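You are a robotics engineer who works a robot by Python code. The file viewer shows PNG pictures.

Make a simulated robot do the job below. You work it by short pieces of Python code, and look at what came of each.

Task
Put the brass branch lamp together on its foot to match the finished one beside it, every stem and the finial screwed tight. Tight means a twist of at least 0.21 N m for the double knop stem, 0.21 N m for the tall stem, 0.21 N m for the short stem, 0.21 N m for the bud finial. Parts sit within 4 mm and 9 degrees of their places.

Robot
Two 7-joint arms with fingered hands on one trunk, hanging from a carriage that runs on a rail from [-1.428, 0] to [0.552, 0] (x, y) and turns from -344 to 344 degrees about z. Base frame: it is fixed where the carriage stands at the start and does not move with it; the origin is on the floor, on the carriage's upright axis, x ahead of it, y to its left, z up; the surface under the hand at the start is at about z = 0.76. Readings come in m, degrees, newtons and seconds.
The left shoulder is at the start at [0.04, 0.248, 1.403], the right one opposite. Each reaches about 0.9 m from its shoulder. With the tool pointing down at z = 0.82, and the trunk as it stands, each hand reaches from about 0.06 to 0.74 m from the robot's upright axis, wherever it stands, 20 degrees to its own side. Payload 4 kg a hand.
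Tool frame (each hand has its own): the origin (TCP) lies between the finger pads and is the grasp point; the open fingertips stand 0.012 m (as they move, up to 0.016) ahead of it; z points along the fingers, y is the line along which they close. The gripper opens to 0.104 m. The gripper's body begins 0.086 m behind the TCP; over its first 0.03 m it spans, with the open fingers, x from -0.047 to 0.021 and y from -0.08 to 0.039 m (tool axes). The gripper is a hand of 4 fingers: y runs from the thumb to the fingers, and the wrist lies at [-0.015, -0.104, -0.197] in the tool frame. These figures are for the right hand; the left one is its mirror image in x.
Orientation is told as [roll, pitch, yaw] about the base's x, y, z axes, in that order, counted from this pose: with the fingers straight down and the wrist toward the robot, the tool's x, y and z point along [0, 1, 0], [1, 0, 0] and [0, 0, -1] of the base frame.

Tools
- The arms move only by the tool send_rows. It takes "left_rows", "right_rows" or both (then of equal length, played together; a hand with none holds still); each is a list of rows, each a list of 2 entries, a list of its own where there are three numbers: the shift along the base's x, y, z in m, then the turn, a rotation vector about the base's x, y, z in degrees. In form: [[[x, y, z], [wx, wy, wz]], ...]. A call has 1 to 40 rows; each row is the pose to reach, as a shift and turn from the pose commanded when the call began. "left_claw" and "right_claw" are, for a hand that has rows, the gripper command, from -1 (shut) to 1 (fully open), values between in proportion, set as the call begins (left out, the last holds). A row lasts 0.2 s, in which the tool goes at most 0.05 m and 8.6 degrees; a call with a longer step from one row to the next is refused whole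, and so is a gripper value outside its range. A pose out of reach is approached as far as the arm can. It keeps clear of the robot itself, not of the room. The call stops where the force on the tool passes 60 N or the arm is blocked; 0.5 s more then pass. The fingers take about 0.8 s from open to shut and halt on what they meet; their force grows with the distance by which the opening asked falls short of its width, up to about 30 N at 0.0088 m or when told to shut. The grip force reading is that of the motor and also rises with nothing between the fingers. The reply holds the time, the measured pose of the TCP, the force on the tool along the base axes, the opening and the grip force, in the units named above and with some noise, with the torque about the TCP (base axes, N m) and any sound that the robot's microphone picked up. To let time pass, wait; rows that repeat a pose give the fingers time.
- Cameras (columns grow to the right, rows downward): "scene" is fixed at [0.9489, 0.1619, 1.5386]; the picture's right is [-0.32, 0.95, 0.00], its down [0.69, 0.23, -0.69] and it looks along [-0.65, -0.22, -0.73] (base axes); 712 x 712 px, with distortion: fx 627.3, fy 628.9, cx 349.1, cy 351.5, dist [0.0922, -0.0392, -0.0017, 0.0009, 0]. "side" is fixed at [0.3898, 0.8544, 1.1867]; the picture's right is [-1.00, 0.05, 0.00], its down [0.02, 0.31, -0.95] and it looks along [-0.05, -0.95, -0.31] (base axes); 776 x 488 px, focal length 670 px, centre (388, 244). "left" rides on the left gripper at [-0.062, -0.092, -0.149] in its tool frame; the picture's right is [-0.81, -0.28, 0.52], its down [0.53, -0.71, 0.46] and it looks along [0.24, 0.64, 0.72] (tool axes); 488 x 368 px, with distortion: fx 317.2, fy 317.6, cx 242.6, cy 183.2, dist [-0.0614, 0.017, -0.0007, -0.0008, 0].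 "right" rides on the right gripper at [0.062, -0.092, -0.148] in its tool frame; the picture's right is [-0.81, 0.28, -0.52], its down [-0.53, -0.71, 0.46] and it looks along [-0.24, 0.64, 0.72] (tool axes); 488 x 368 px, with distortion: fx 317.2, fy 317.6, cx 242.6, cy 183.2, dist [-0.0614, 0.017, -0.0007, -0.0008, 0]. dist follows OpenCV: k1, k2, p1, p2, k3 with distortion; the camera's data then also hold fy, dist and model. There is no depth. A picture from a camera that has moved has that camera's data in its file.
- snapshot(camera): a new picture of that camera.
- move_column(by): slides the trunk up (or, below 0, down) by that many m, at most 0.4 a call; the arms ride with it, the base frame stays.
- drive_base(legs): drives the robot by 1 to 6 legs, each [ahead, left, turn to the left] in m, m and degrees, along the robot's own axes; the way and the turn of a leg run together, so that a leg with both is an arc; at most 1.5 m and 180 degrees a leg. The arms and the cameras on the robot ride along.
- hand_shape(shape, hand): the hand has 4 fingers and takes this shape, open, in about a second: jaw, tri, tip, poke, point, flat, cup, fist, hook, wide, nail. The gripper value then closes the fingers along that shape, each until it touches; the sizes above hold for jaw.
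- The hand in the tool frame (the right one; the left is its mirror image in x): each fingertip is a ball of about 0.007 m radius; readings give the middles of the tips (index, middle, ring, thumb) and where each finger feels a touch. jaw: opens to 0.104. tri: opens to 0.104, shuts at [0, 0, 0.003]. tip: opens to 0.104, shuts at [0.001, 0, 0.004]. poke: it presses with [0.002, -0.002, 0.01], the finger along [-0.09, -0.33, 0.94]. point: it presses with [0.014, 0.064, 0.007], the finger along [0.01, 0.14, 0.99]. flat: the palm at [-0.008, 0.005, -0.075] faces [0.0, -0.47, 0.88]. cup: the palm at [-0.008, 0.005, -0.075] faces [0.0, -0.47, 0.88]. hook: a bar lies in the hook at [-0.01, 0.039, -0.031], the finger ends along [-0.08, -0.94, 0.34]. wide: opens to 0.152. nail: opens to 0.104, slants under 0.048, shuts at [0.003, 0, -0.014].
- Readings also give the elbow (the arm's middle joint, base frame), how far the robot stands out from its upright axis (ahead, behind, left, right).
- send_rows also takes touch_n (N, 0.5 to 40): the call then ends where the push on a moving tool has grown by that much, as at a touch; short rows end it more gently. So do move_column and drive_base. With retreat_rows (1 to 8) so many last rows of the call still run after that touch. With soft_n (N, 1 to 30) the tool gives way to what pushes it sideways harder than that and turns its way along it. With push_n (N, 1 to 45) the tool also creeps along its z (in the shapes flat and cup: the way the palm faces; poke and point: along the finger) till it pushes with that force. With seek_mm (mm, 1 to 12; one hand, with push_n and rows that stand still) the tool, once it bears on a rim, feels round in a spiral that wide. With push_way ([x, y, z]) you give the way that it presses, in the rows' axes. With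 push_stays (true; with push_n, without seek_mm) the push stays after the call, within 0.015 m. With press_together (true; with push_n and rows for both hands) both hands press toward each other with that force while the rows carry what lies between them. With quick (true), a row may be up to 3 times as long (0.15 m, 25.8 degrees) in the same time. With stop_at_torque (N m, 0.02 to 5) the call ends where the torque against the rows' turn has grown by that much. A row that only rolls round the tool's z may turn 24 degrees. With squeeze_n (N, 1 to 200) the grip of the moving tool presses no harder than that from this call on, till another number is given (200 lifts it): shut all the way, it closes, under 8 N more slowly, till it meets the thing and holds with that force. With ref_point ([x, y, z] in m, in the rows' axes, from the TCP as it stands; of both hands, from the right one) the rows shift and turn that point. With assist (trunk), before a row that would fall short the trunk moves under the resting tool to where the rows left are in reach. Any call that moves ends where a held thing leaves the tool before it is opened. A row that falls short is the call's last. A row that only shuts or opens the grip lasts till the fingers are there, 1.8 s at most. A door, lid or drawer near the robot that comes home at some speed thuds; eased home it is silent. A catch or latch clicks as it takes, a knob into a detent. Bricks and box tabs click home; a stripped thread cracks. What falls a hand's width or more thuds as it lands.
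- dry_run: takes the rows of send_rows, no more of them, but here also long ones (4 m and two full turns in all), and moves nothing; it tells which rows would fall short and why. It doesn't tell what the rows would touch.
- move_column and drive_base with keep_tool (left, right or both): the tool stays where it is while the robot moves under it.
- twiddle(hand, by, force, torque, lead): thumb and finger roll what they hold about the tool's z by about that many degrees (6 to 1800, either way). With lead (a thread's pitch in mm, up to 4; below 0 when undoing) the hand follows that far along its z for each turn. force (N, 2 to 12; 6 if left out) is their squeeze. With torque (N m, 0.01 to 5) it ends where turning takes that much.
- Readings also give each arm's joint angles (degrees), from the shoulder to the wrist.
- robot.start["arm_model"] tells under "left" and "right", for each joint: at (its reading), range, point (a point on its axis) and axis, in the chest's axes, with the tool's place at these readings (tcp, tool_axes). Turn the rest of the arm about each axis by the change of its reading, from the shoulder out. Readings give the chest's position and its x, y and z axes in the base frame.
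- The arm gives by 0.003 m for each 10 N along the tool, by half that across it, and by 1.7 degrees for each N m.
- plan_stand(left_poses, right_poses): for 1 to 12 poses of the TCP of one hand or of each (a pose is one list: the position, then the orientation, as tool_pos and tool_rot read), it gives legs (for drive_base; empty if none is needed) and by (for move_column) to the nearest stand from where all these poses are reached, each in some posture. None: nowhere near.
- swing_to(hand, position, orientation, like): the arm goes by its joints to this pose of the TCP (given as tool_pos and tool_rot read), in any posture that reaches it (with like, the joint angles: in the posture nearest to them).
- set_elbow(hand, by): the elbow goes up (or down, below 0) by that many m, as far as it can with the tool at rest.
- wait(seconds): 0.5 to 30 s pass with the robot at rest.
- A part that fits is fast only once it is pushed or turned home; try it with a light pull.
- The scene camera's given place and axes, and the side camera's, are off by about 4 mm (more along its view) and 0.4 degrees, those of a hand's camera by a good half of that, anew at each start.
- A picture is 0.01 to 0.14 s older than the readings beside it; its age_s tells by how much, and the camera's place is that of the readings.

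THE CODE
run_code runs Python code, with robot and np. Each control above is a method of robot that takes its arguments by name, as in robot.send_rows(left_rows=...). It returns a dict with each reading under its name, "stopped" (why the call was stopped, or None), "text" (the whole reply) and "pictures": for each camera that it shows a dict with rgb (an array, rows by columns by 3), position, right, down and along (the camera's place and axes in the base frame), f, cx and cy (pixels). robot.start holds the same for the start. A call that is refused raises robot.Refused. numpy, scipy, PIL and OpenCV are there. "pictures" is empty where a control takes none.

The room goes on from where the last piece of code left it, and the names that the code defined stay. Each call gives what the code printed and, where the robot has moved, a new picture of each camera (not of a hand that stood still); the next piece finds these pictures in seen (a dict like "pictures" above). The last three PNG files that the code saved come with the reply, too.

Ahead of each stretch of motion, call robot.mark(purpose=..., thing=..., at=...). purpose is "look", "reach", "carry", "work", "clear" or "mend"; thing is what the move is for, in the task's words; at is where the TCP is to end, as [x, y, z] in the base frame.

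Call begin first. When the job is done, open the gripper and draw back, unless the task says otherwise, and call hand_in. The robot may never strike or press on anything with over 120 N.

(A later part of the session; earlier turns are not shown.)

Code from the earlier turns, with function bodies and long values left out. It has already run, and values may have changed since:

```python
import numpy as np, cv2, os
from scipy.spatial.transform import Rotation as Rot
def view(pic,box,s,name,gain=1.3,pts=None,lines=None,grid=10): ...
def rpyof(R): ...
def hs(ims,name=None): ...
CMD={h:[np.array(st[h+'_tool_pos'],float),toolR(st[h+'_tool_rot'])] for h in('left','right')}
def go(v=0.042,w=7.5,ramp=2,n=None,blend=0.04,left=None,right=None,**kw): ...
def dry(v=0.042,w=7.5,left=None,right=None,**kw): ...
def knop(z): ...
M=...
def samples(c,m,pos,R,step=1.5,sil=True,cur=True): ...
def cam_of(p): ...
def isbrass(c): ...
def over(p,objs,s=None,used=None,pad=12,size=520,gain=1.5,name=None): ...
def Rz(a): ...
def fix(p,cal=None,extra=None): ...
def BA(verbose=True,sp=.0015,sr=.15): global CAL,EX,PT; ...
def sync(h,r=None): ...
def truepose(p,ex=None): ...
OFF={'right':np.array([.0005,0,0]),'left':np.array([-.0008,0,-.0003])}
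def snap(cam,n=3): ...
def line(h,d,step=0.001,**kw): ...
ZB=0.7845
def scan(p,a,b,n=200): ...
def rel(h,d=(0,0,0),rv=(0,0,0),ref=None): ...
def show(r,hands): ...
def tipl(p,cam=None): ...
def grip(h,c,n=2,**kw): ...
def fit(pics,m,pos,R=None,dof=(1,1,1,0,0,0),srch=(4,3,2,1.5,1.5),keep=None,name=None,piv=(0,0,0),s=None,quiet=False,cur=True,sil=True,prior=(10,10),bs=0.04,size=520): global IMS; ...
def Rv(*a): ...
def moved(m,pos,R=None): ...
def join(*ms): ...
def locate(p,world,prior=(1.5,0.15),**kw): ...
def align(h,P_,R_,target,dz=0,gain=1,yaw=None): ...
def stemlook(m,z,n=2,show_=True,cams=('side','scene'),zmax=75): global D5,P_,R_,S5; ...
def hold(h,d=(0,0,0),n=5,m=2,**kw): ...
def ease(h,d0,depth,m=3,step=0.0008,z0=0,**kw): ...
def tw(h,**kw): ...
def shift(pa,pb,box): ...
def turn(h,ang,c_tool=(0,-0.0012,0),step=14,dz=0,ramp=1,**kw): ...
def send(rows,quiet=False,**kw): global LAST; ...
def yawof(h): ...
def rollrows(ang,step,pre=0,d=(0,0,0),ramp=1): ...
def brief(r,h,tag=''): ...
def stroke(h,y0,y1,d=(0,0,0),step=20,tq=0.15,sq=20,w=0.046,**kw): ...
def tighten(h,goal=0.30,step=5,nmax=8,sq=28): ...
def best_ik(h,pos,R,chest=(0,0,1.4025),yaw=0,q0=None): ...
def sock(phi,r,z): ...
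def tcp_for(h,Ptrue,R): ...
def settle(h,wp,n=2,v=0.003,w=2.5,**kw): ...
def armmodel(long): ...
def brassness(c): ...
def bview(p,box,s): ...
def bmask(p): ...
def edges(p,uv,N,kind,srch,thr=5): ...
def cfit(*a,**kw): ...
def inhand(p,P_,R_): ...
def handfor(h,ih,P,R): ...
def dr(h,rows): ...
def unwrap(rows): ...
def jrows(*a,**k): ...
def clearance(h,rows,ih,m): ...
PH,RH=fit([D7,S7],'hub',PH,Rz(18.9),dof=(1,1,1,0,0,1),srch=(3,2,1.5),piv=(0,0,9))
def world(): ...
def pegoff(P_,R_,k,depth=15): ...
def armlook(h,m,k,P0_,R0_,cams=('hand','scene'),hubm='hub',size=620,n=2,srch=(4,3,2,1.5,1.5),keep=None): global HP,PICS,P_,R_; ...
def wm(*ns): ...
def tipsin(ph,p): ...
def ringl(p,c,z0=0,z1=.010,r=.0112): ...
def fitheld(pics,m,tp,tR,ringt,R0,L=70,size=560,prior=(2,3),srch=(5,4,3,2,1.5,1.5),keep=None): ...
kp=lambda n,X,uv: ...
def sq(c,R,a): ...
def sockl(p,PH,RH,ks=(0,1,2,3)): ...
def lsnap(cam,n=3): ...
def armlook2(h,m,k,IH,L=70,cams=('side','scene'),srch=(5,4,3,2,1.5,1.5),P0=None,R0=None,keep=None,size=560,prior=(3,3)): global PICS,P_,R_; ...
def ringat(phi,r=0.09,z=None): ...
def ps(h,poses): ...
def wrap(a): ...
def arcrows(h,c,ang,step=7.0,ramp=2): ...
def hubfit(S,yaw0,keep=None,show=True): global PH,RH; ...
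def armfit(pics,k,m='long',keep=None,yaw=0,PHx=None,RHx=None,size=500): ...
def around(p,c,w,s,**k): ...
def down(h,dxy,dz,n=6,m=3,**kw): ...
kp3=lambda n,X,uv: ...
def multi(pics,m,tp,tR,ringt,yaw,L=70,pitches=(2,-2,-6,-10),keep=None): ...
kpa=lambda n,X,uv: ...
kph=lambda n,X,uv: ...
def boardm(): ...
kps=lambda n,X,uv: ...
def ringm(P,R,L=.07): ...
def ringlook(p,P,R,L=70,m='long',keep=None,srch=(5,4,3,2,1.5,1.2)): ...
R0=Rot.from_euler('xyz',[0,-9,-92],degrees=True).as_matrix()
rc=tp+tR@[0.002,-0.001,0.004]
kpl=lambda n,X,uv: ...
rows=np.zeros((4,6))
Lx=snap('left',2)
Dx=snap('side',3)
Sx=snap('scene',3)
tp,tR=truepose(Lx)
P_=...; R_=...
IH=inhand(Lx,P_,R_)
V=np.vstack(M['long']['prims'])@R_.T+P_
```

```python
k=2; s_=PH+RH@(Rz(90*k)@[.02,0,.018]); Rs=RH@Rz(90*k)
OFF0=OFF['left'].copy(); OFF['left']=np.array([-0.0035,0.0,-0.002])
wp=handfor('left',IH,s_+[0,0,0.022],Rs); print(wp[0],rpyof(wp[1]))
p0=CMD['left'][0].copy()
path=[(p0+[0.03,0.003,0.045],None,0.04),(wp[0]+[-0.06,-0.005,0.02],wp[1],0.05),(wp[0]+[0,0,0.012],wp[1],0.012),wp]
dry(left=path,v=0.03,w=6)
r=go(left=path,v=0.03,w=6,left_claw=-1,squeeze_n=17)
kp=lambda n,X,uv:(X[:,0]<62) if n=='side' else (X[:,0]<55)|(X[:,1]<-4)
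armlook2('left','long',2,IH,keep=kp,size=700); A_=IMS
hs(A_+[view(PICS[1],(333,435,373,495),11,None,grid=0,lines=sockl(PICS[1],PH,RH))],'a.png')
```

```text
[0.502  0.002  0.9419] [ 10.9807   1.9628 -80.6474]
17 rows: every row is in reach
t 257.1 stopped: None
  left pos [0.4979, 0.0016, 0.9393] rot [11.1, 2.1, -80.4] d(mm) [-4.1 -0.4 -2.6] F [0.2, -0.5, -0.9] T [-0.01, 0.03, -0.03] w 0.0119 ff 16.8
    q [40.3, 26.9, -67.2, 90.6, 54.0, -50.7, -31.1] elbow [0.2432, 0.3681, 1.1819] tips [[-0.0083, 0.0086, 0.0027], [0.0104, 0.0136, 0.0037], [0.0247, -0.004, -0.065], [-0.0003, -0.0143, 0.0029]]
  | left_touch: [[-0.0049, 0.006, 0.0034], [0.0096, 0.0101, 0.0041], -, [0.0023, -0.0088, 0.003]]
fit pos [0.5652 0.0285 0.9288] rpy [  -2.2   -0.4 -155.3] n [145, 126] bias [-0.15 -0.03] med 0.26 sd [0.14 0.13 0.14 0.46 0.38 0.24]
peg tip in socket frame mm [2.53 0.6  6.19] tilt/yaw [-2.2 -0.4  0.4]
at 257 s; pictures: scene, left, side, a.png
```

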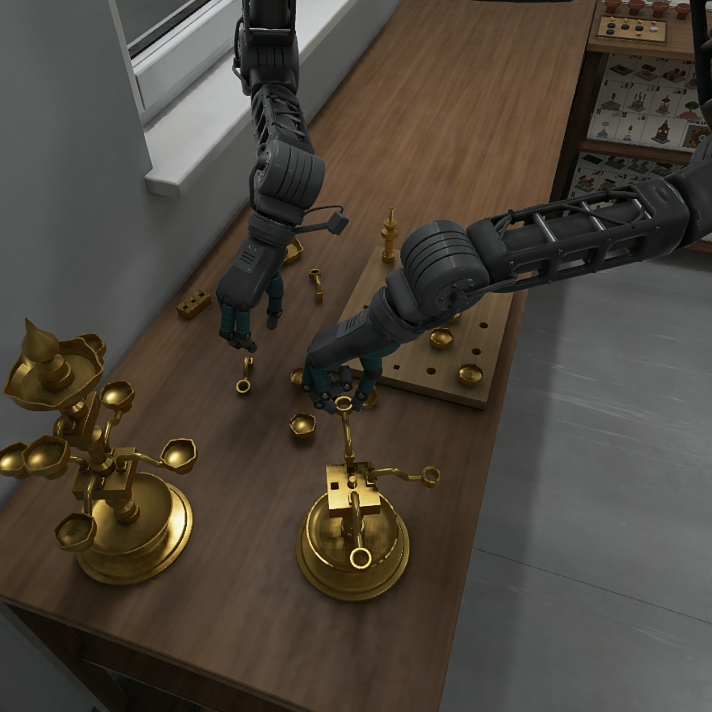

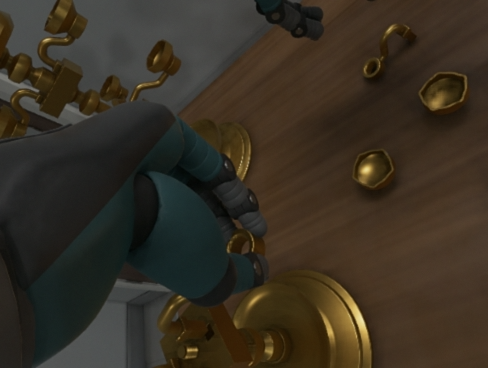

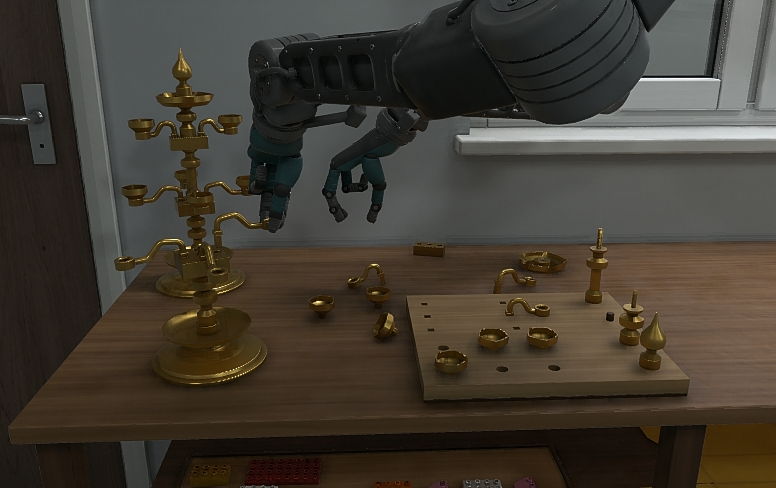

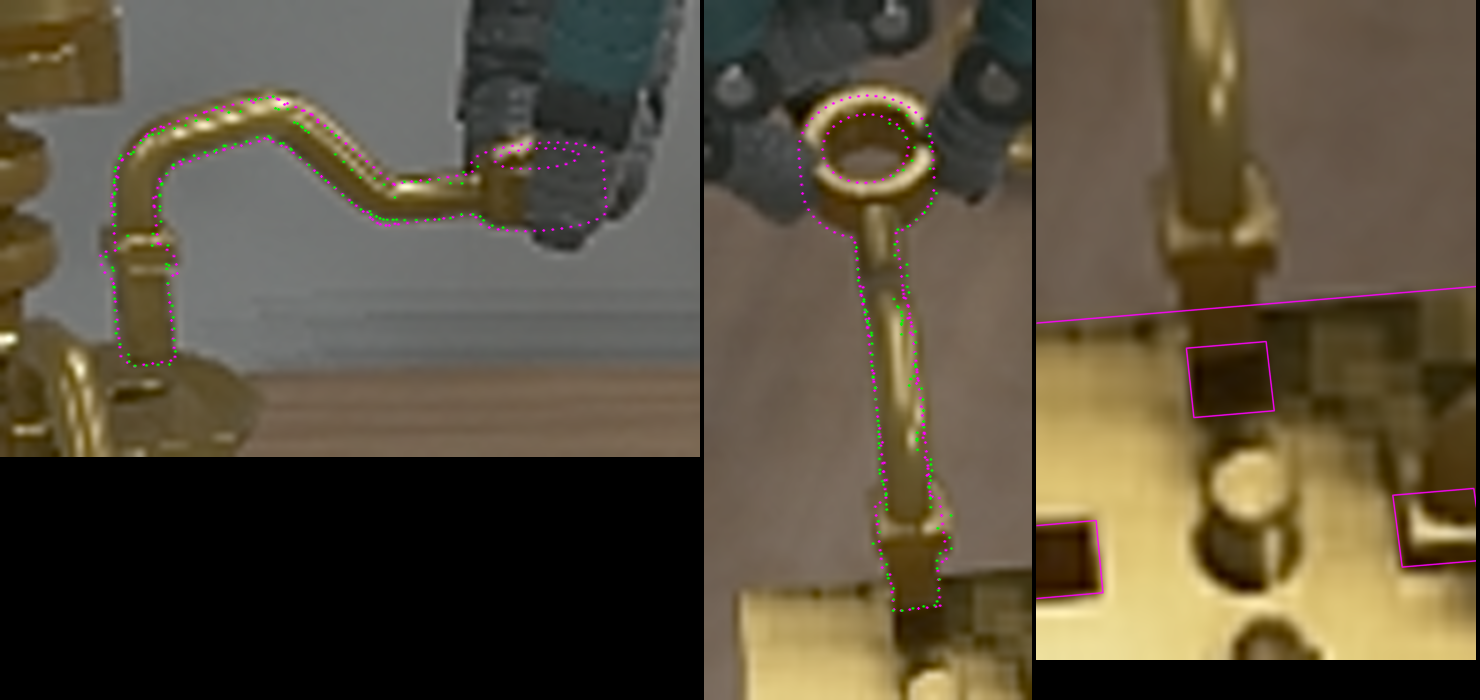

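```python
tip=P_+R_@[0,0,-.015]
wp=rel('left',d=Rs@[-1.5,-0.5,-4.3],rv=Rs@[1.2,0.5,0],ref=tip-OFF['left'])
r=settle('left',wp,n=1)
armlook2('left','long',2,IH,P0=s_+[0,0,0.017],R0=Rs,keep=kp,size=700,srch=(3,2,1.5,1.5)); A_=IMS
hs(A_+[view(PICS[1],(333,435,373,495),11,None,grid=0,lines=sockl(PICS[1],PH,RH))],'a.png')
```

```text
t 258.4 stopped: None
  left pos [0.4993, 0.0027, 0.9355] rot [11.9, 1.1, -80.4] d(mm) [-3.4 -0.8 -1.4] F [0.6, 0.1, -0.1] T [-0.02, 0.03, 0.02] w 0.0119 ff 17.0
    q [39.5, 27.4, -67.1, 90.4, 54.1, -48.8, -32.1] elbow [0.2412, 0.3702, 1.1781] tips [[-0.0083, 0.0086, 0.0027], [0.0104, 0.0136, 0.0037], [0.0247, -0.004, -0.065], [-0.0003, -0.0143, 0.0029]]
  | left_touch: [[-0.0049, 0.0059, 0.0044], [0.0088, 0.0102, 0.0041], -, [0.002, -0.0093, 0.0035]]
fit pos [0.5667 0.0302 0.9252] rpy [  -0.3    0.4 -156. ] n [147, 125] bias [-0.02  0.17] med 0.27 sd [0.13 0.14 0.14 0.49 0.38 0.27]
peg tip in socket frame mm [0.22 0.21 2.51] tilt/yaw [-0.3  0.4 -0.2]
at 258 s; pictures: scene, left, side, a.png
```

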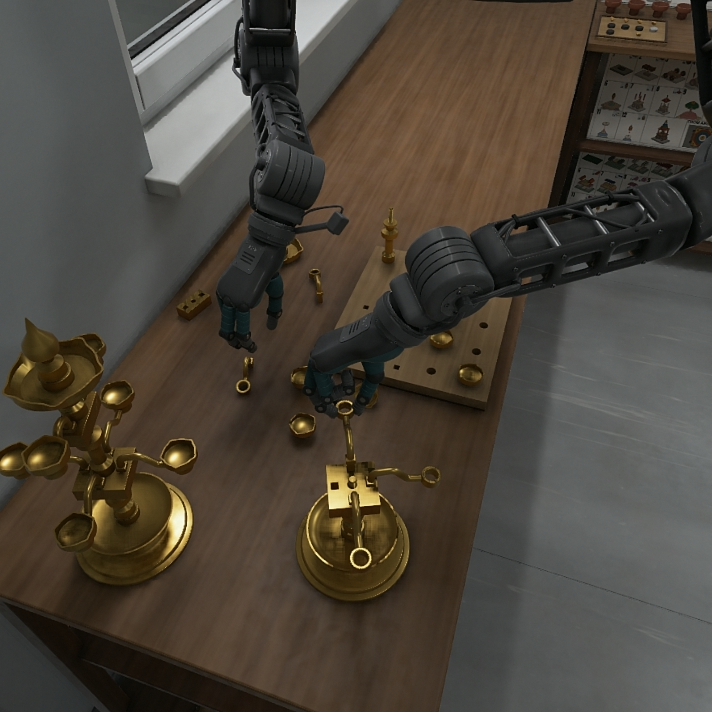

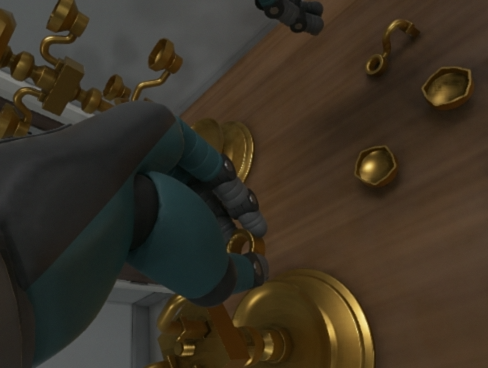

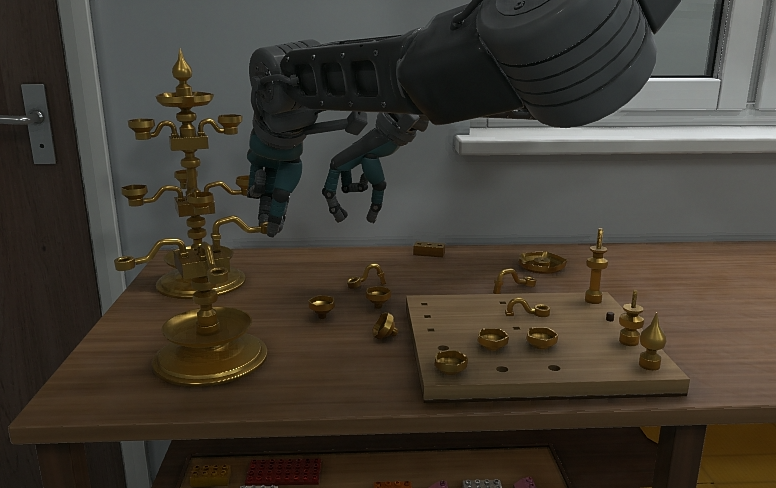

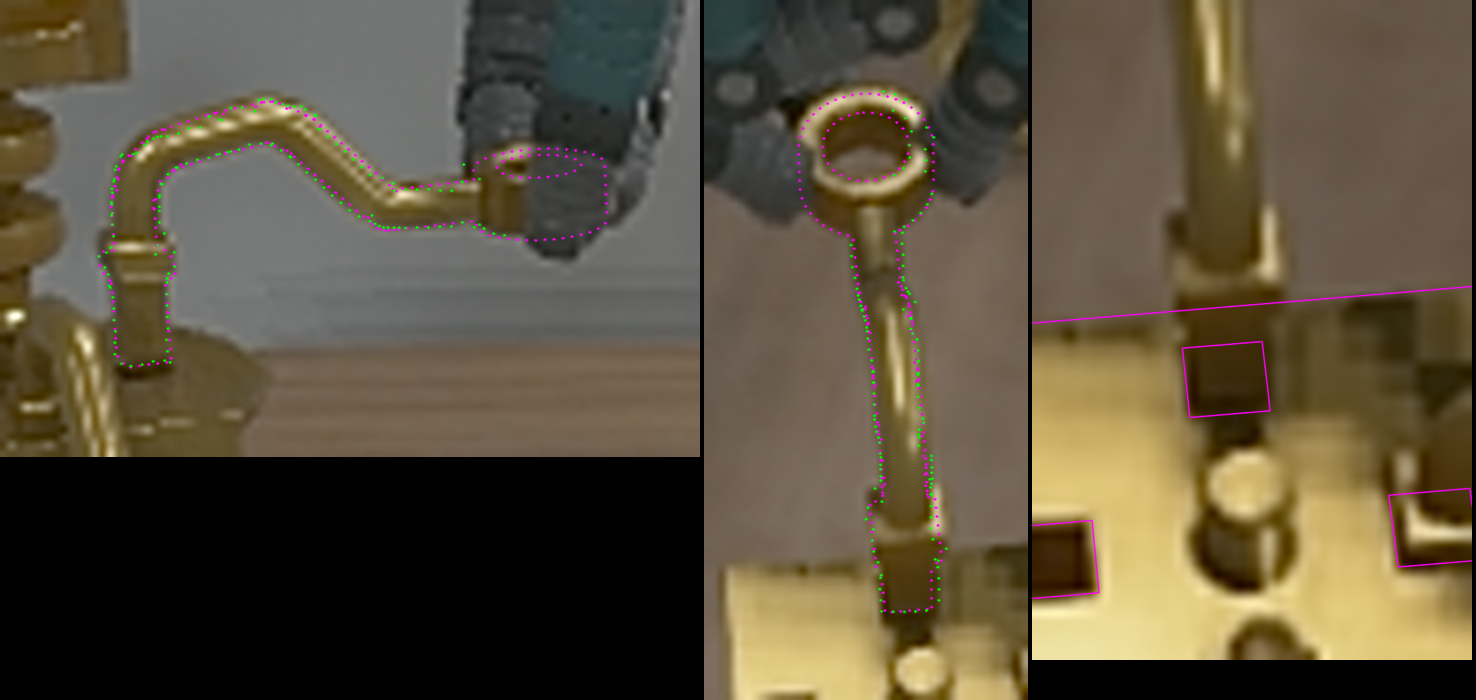

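```python
r=ease('left',(-0.2,-0.1),5,m=1,step=0.0017)
R0=Rs; armlook2('left','long',2,IH,P0=s_+[0,0,0.0135],R0=R0,keep=lambda n,X,uv:kp(n,X,uv)&(X[:,2]>-11),size=700,srch=(4,3,2,1.5,1.5)); A_=IMS
hs(A_+[view(PICS[1],(333,435,373,495),11,None,grid=0,lines=sockl(PICS[1],PH,RH))],'a.png')
```

```text
t 259.7 stopped: None
  left pos [0.4984, 0.0022, 0.9287] rot [12.0, 1.1, -80.4] d(mm) [-4.1 -1.2 -3.2] F [-0.1, 0.2, -0.4] T [0.02, -0.05, 0.0] w 0.0122 ff 17.2
    q [39.1, 27.3, -67.3, 90.0, 53.9, -48.2, -32.4] elbow [0.2381, 0.3714, 1.1789] tips [[-0.0087, 0.0076, 0.0026], [0.0067, 0.0139, 0.0037], [0.0247, -0.004, -0.065], [0.0019, -0.0141, 0.0025]]
  | left_touch: [[-0.0053, 0.0055, 0.0026], [0.0071, 0.0097, 0.0031], -, [0.0031, -0.0086, 0.003]]
fit pos [0.5685 0.0293 0.9226] rpy [  -2.7    1.5 -158. ] n [130, 115] bias [-0.42 -0.53] med 0.33 sd [0.15 0.16 0.16 0.76 0.49 0.31]
peg tip in socket frame mm [-1.3   1.17 -0.01] tilt/yaw [-2.7  1.5 -2.2]
at 260 s; pictures: scene, left, side, a.png
```

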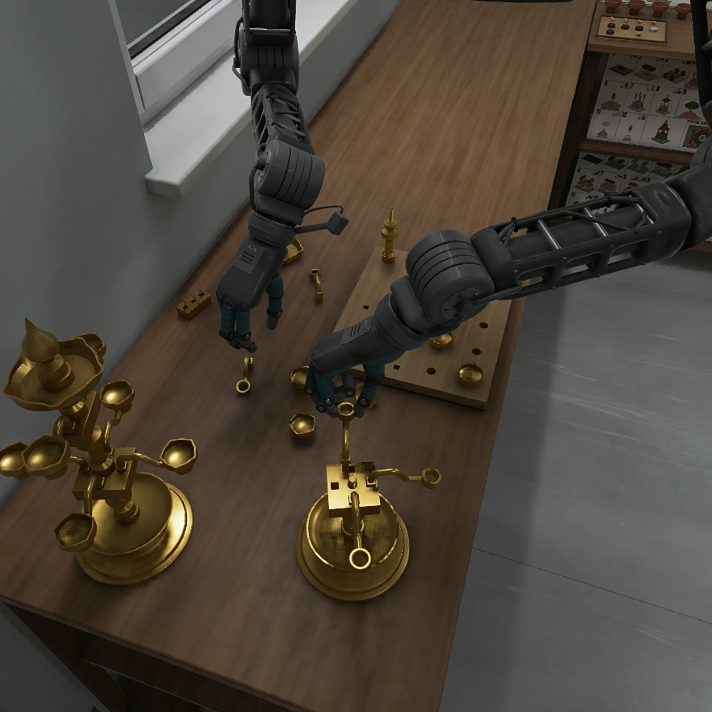

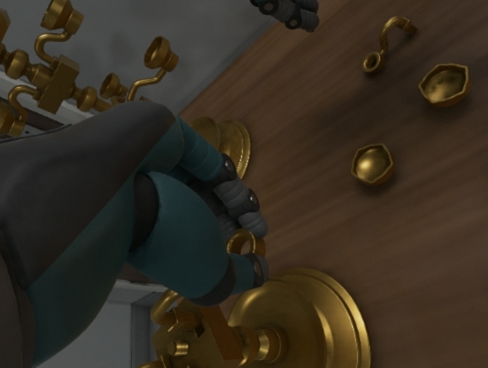

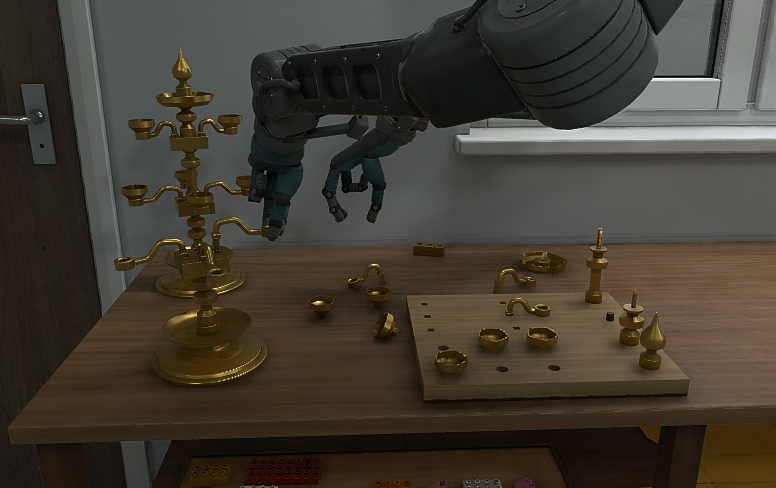

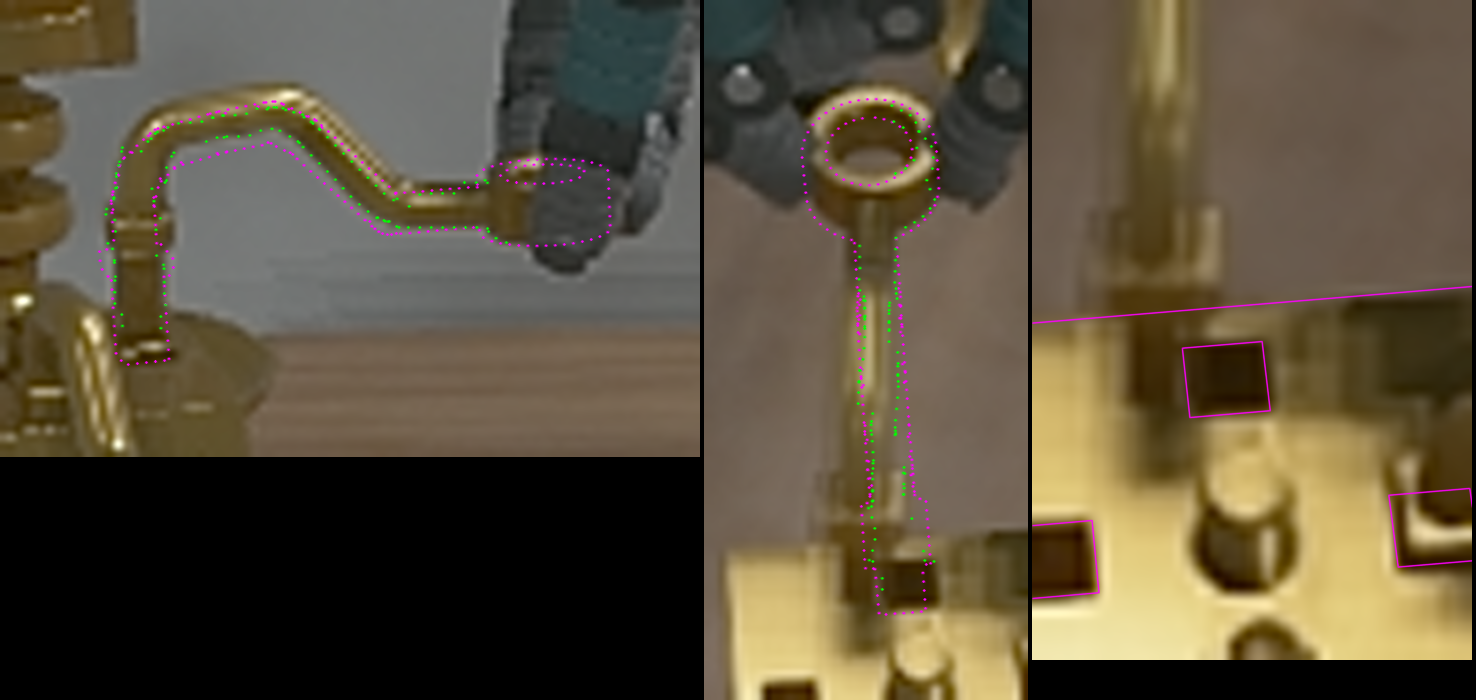

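```python
Dx=lsnap('side',3); Sx=snap('scene',3); Lx=snap('left',2)
R0=Rs@Rot.from_euler('xyz',[0,3,-7],degrees=True).as_matrix(); P0=s_+Rs@[-0.001,0.007,0.0155]
armlook2('left','long',2,IH,P0=P0,R0=R0,keep=kp,size=650,srch=(4,3,2,1.5,1.5)); A_=IMS
hs(A_+[view(PICS[1],(333,435,373,495),11,None,grid=0,lines=sockl(PICS[1],PH,RH))],'a.png')
view(Lx,(130,190,330,368),5,'b.png',grid=0,gain=1.7)
print(robot.snapshot(camera='left')['text'])
```

```text
fit pos [0.5665 0.0266 0.9193] rpy [   2.3    1.1 -158.9] n [137, 83] bias [-0.45 -0.24] med 0.3 sd [0.16 0.2  0.14 0.68 0.45 0.34]
peg tip in socket frame mm [ 1.79  4.09 -3.3 ] tilt/yaw [ 2.3  1.1 -3.1]
taken
at 264 s; pictures: a.png, b.png
```

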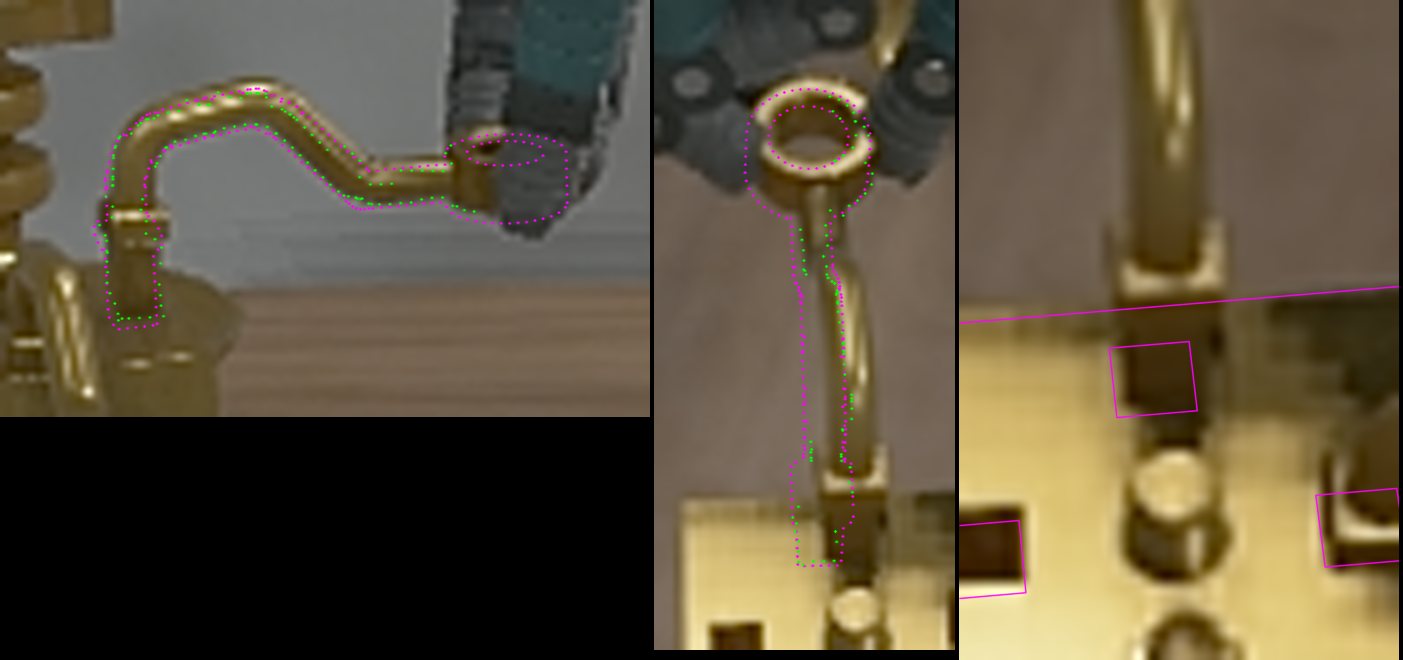

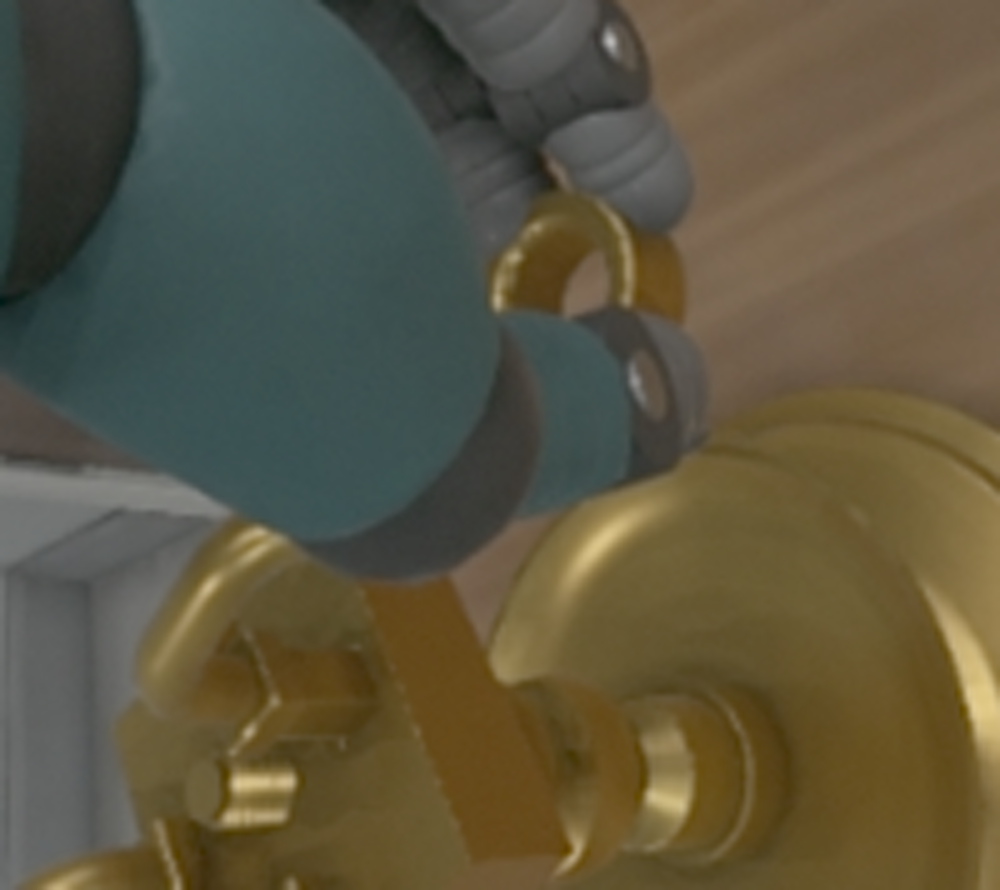

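```python
Sx=snap('scene',3); A0=hubfit(Sx,21.5,keep=lambda n,X,uv:(X[:,2]>17)&((np.abs(X[:,1])>8)|(X[:,0]>-8)))
k=2; s_=PH+RH@(Rz(90*k)@[.02,0,.018]); Rs=RH@Rz(90*k)
R0=Rs@Rot.from_euler('xyz',[0,1,1],degrees=True).as_matrix(); P0=s_+Rs@[0,0,0.0135]
armlook2('left','long',2,IH,P0=P0,R0=R0,keep=lambda n,X,uv:kp(n,X,uv)&(X[:,2]>-11),size=650,srch=(3,2,1.5,1.5)); A_=IMS
hs(A_+[view(PICS[1],(333,435,373,495),11,None,grid=0,lines=sockl(PICS[1],PH,RH))],'a.png')
```

```text
fit pos [0.5843 0.039  0.8896] rpy [ 0.   0.  21.5] n [229] bias [-0.04] med 0.15 sd [0.1  0.08 0.21]
fit pos [0.5644 0.0317 0.921 ] rpy [  -0.8    0.9 -156.4] n [136, 114] bias [ 0.01 -0.01] med 0.28 sd [0.14 0.16 0.13 0.6  0.42 0.26]
peg tip in socket frame mm [ 0.95 -0.7  -1.67] tilt/yaw [-0.8  0.9  2.1]
at 264 s; pictures: a.png
```

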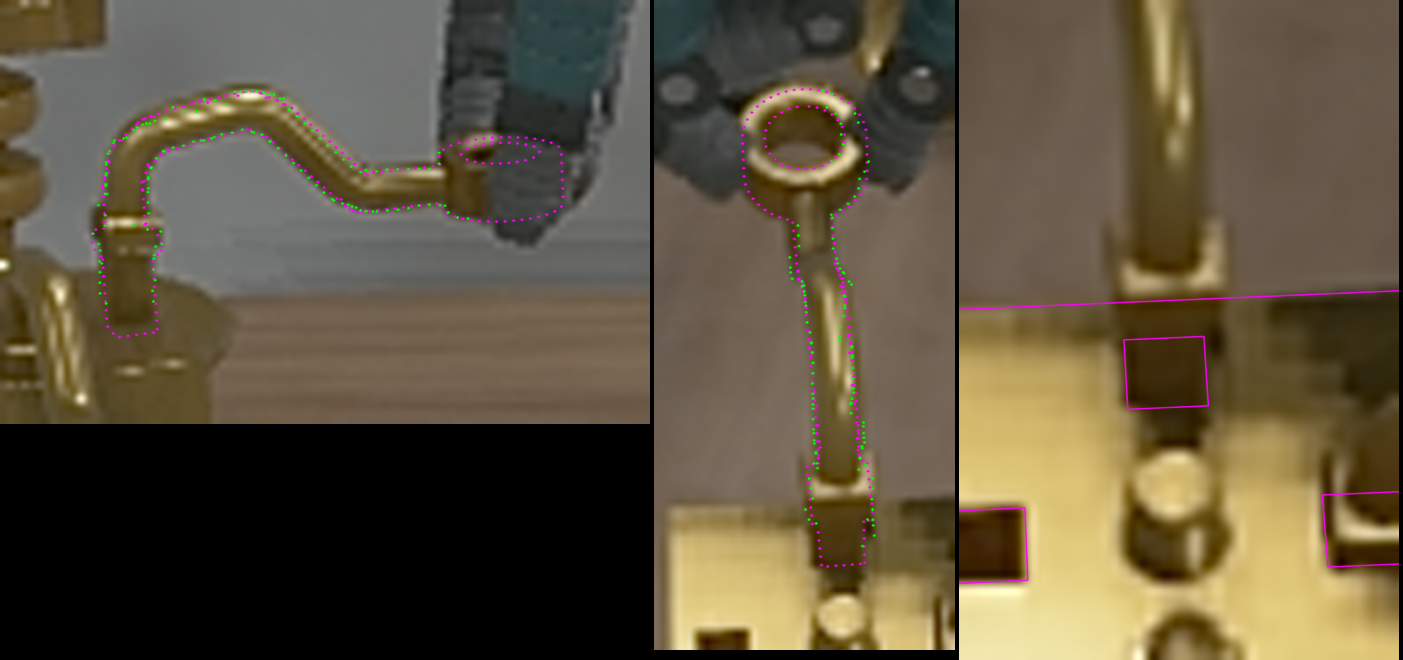

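```python
tip=P_+R_@[0,0,-.015]
w1=rel('left',d=Rs@[-0.3,0,-4],ref=tip-OFF['left'])
w3=rel('left',d=Rs@[-0.6,0.3,-13.6],rv=Rs@[0,-0.3,-1.5],ref=tip-OFF['left'])
r=go(left=[w1+(0.001,),w3],v=0.0025,w=1.2,ramp=1,touch_n=4)
Sx=snap('scene',3); A0=hubfit(Sx,21.5,keep=lambda n,X,uv:(X[:,2]>17)&((np.abs(X[:,1])>8)|(X[:,0]>-8)))
k=2; s_=PH+RH@(Rz(90*k)@[.02,0,.018]); Rs=RH@Rz(90*k)
armlook2('left','long',2,IH,P0=s_+[0,0,0.0005],R0=Rs,keep=lambda n,X,uv:kp(n,X,uv)&(X[:,2]>0.5),size=650,srch=(4,3,2,1.5,1.5)); hs(IMS+A0,'a.png')
```

```text
t 266.3 stopped: None
  left pos [0.4982, 0.0039, 0.9177] rot [11.8, 1.0, -82.0] d(mm) [-4.4 -1.2 -1. ] F [-1.6, -0.3, 0.6] T [0.03, 0.03, 0.04] w 0.0111 ff 17.0
    q [38.9, 26.7, -67.8, 87.7, 55.7, -46.8, -35.8] elbow [0.2373, 0.3704, 1.1771] tips [[-0.0089, 0.0091, 0.0038], [0.0067, 0.0139, 0.0037], [0.0247, -0.004, -0.065], [-0.0015, -0.0137, 0.0032]]
  | left_touch: [[-0.0062, 0.0058, 0.0035], [0.0058, 0.0109, 0.0025], -, [-0.0002, -0.0089, 0.0033]]
fit pos [0.5846 0.0387 0.8896] rpy [ 0.   0.  23.1] n [207] bias [0.] med 0.16 sd [0.1  0.09 0.22]
fit pos [0.5655 0.0306 0.91  ] rpy [  -0.2    1.8 -156.6] n [114, 100] bias [-0.23 -0.03] med 0.33 sd [0.17 0.21 0.15 0.88 0.58 0.34]
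peg tip in socket frame mm [  0.26  -0.06 -12.63] tilt/yaw [-0.2  1.8  0.3]
at 267 s; pictures: scene, left, side, a.png
```

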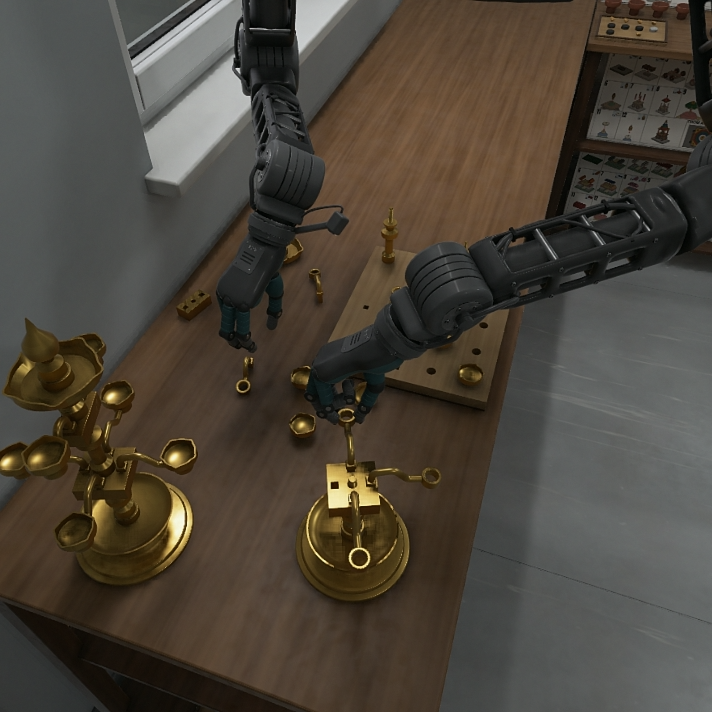

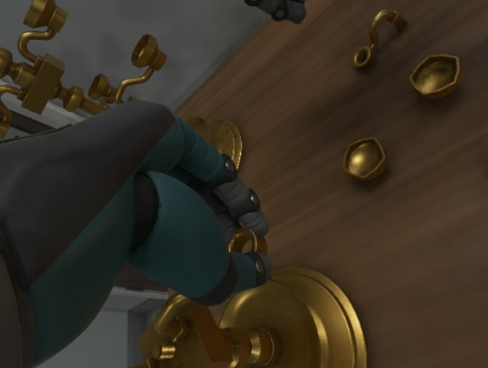

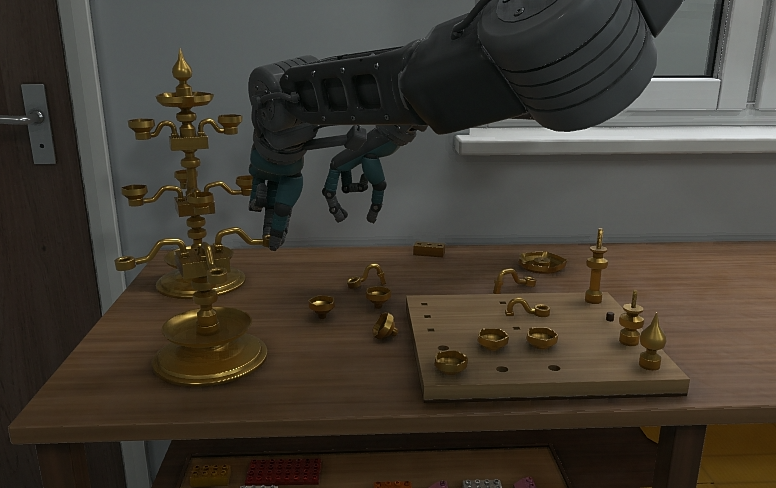

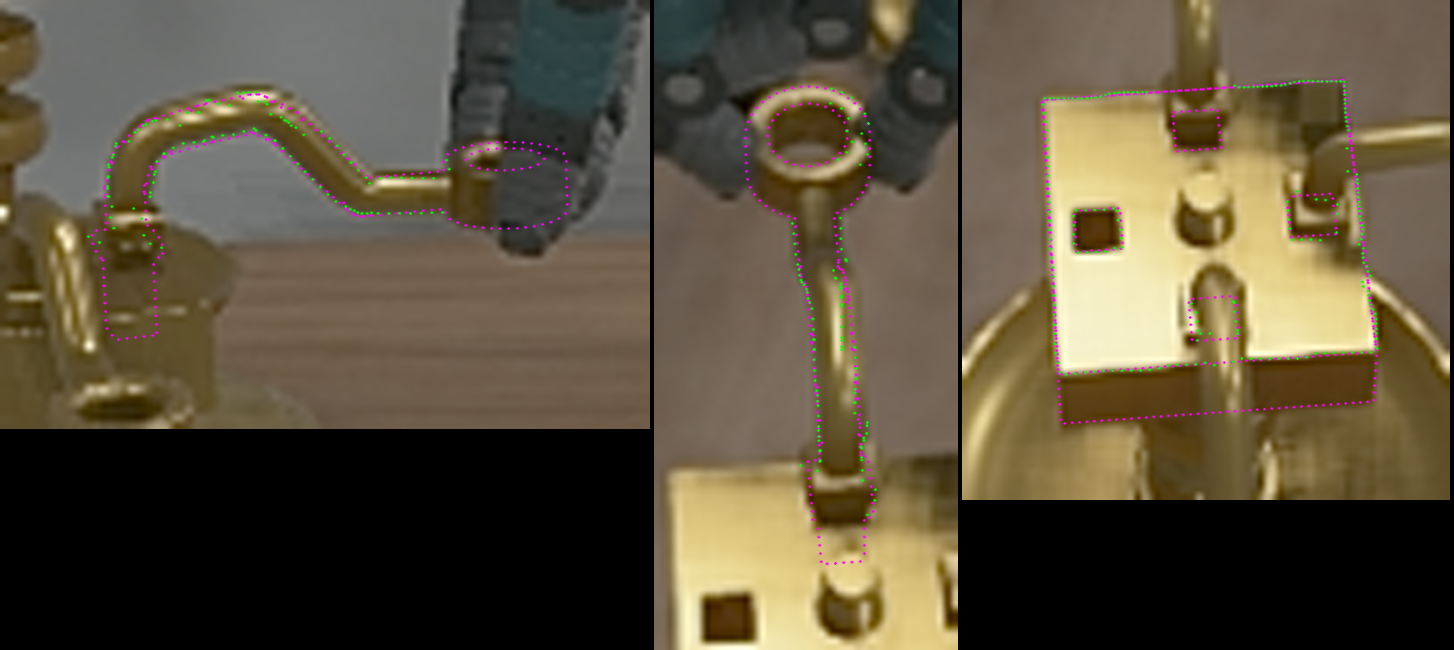

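```python
rc=P_+R_@[.07,0,.005]
wp=rel('left',d=Rs@[-1.2,0,0.3],rv=Rs@[0,-4.5,0],ref=rc-OFF['left'])
r=settle('left',wp,n=1,v=0.002,w=1.6)
Sx=snap('scene',3); A0=hubfit(Sx,23,keep=lambda n,X,uv:(X[:,2]>17)&((np.abs(X[:,1])>8)|(X[:,0]>-8)))
k=2; s_=PH+RH@(Rz(90*k)@[.02,0,.018]); Rs=RH@Rz(90*k)
armlook2('left','long',2,IH,P0=s_+[0,0,0.0005],R0=Rs,keep=lambda n,X,uv:kp(n,X,uv)&(X[:,2]>0.5),size=650,srch=(4,3,2,1.5,1.5)); hs(IMS+A0,'a.png')
```

```text
t 268.1 stopped: None
  left pos [0.5001, 0.0043, 0.917] rot [7.6, -0.2, -82.2] d(mm) [-3.9 -1.4 -2. ] F [-0.9, 0.4, -0.4] T [-0.02, 0.01, 0.0] w 0.0111 ff 16.8
    q [39.7, 26.0, -66.8, 84.4, 63.3, -48.0, -40.4] elbow [0.2418, 0.3645, 1.1776] tips [[-0.0093, 0.0102, 0.0044], [0.0067, 0.0139, 0.0037], [0.0247, -0.004, -0.065], [-0.0015, -0.0137, 0.0032]]
  | left_touch: [[-0.0063, 0.0057, 0.0035], [0.0059, 0.0098, 0.0027], -, [-0.0005, -0.0086, 0.0032]]
fit pos [0.5857 0.0391 0.8896] rpy [ 0.   0.  23.5] n [209] bias [-0.02] med 0.15 sd [0.1  0.09 0.22]
fit pos [0.5667 0.031  0.9068] rpy [   0.3    0.7 -156.5] n [115, 93] bias [-0.1  -0.14] med 0.27 sd [0.16 0.2  0.14 0.9  0.58 0.38]
peg tip in socket frame mm [  0.42  -0.04 -15.86] tilt/yaw [ 0.3  0.7 -0. ]
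at 269 s; pictures: scene, left, side, a.png
```

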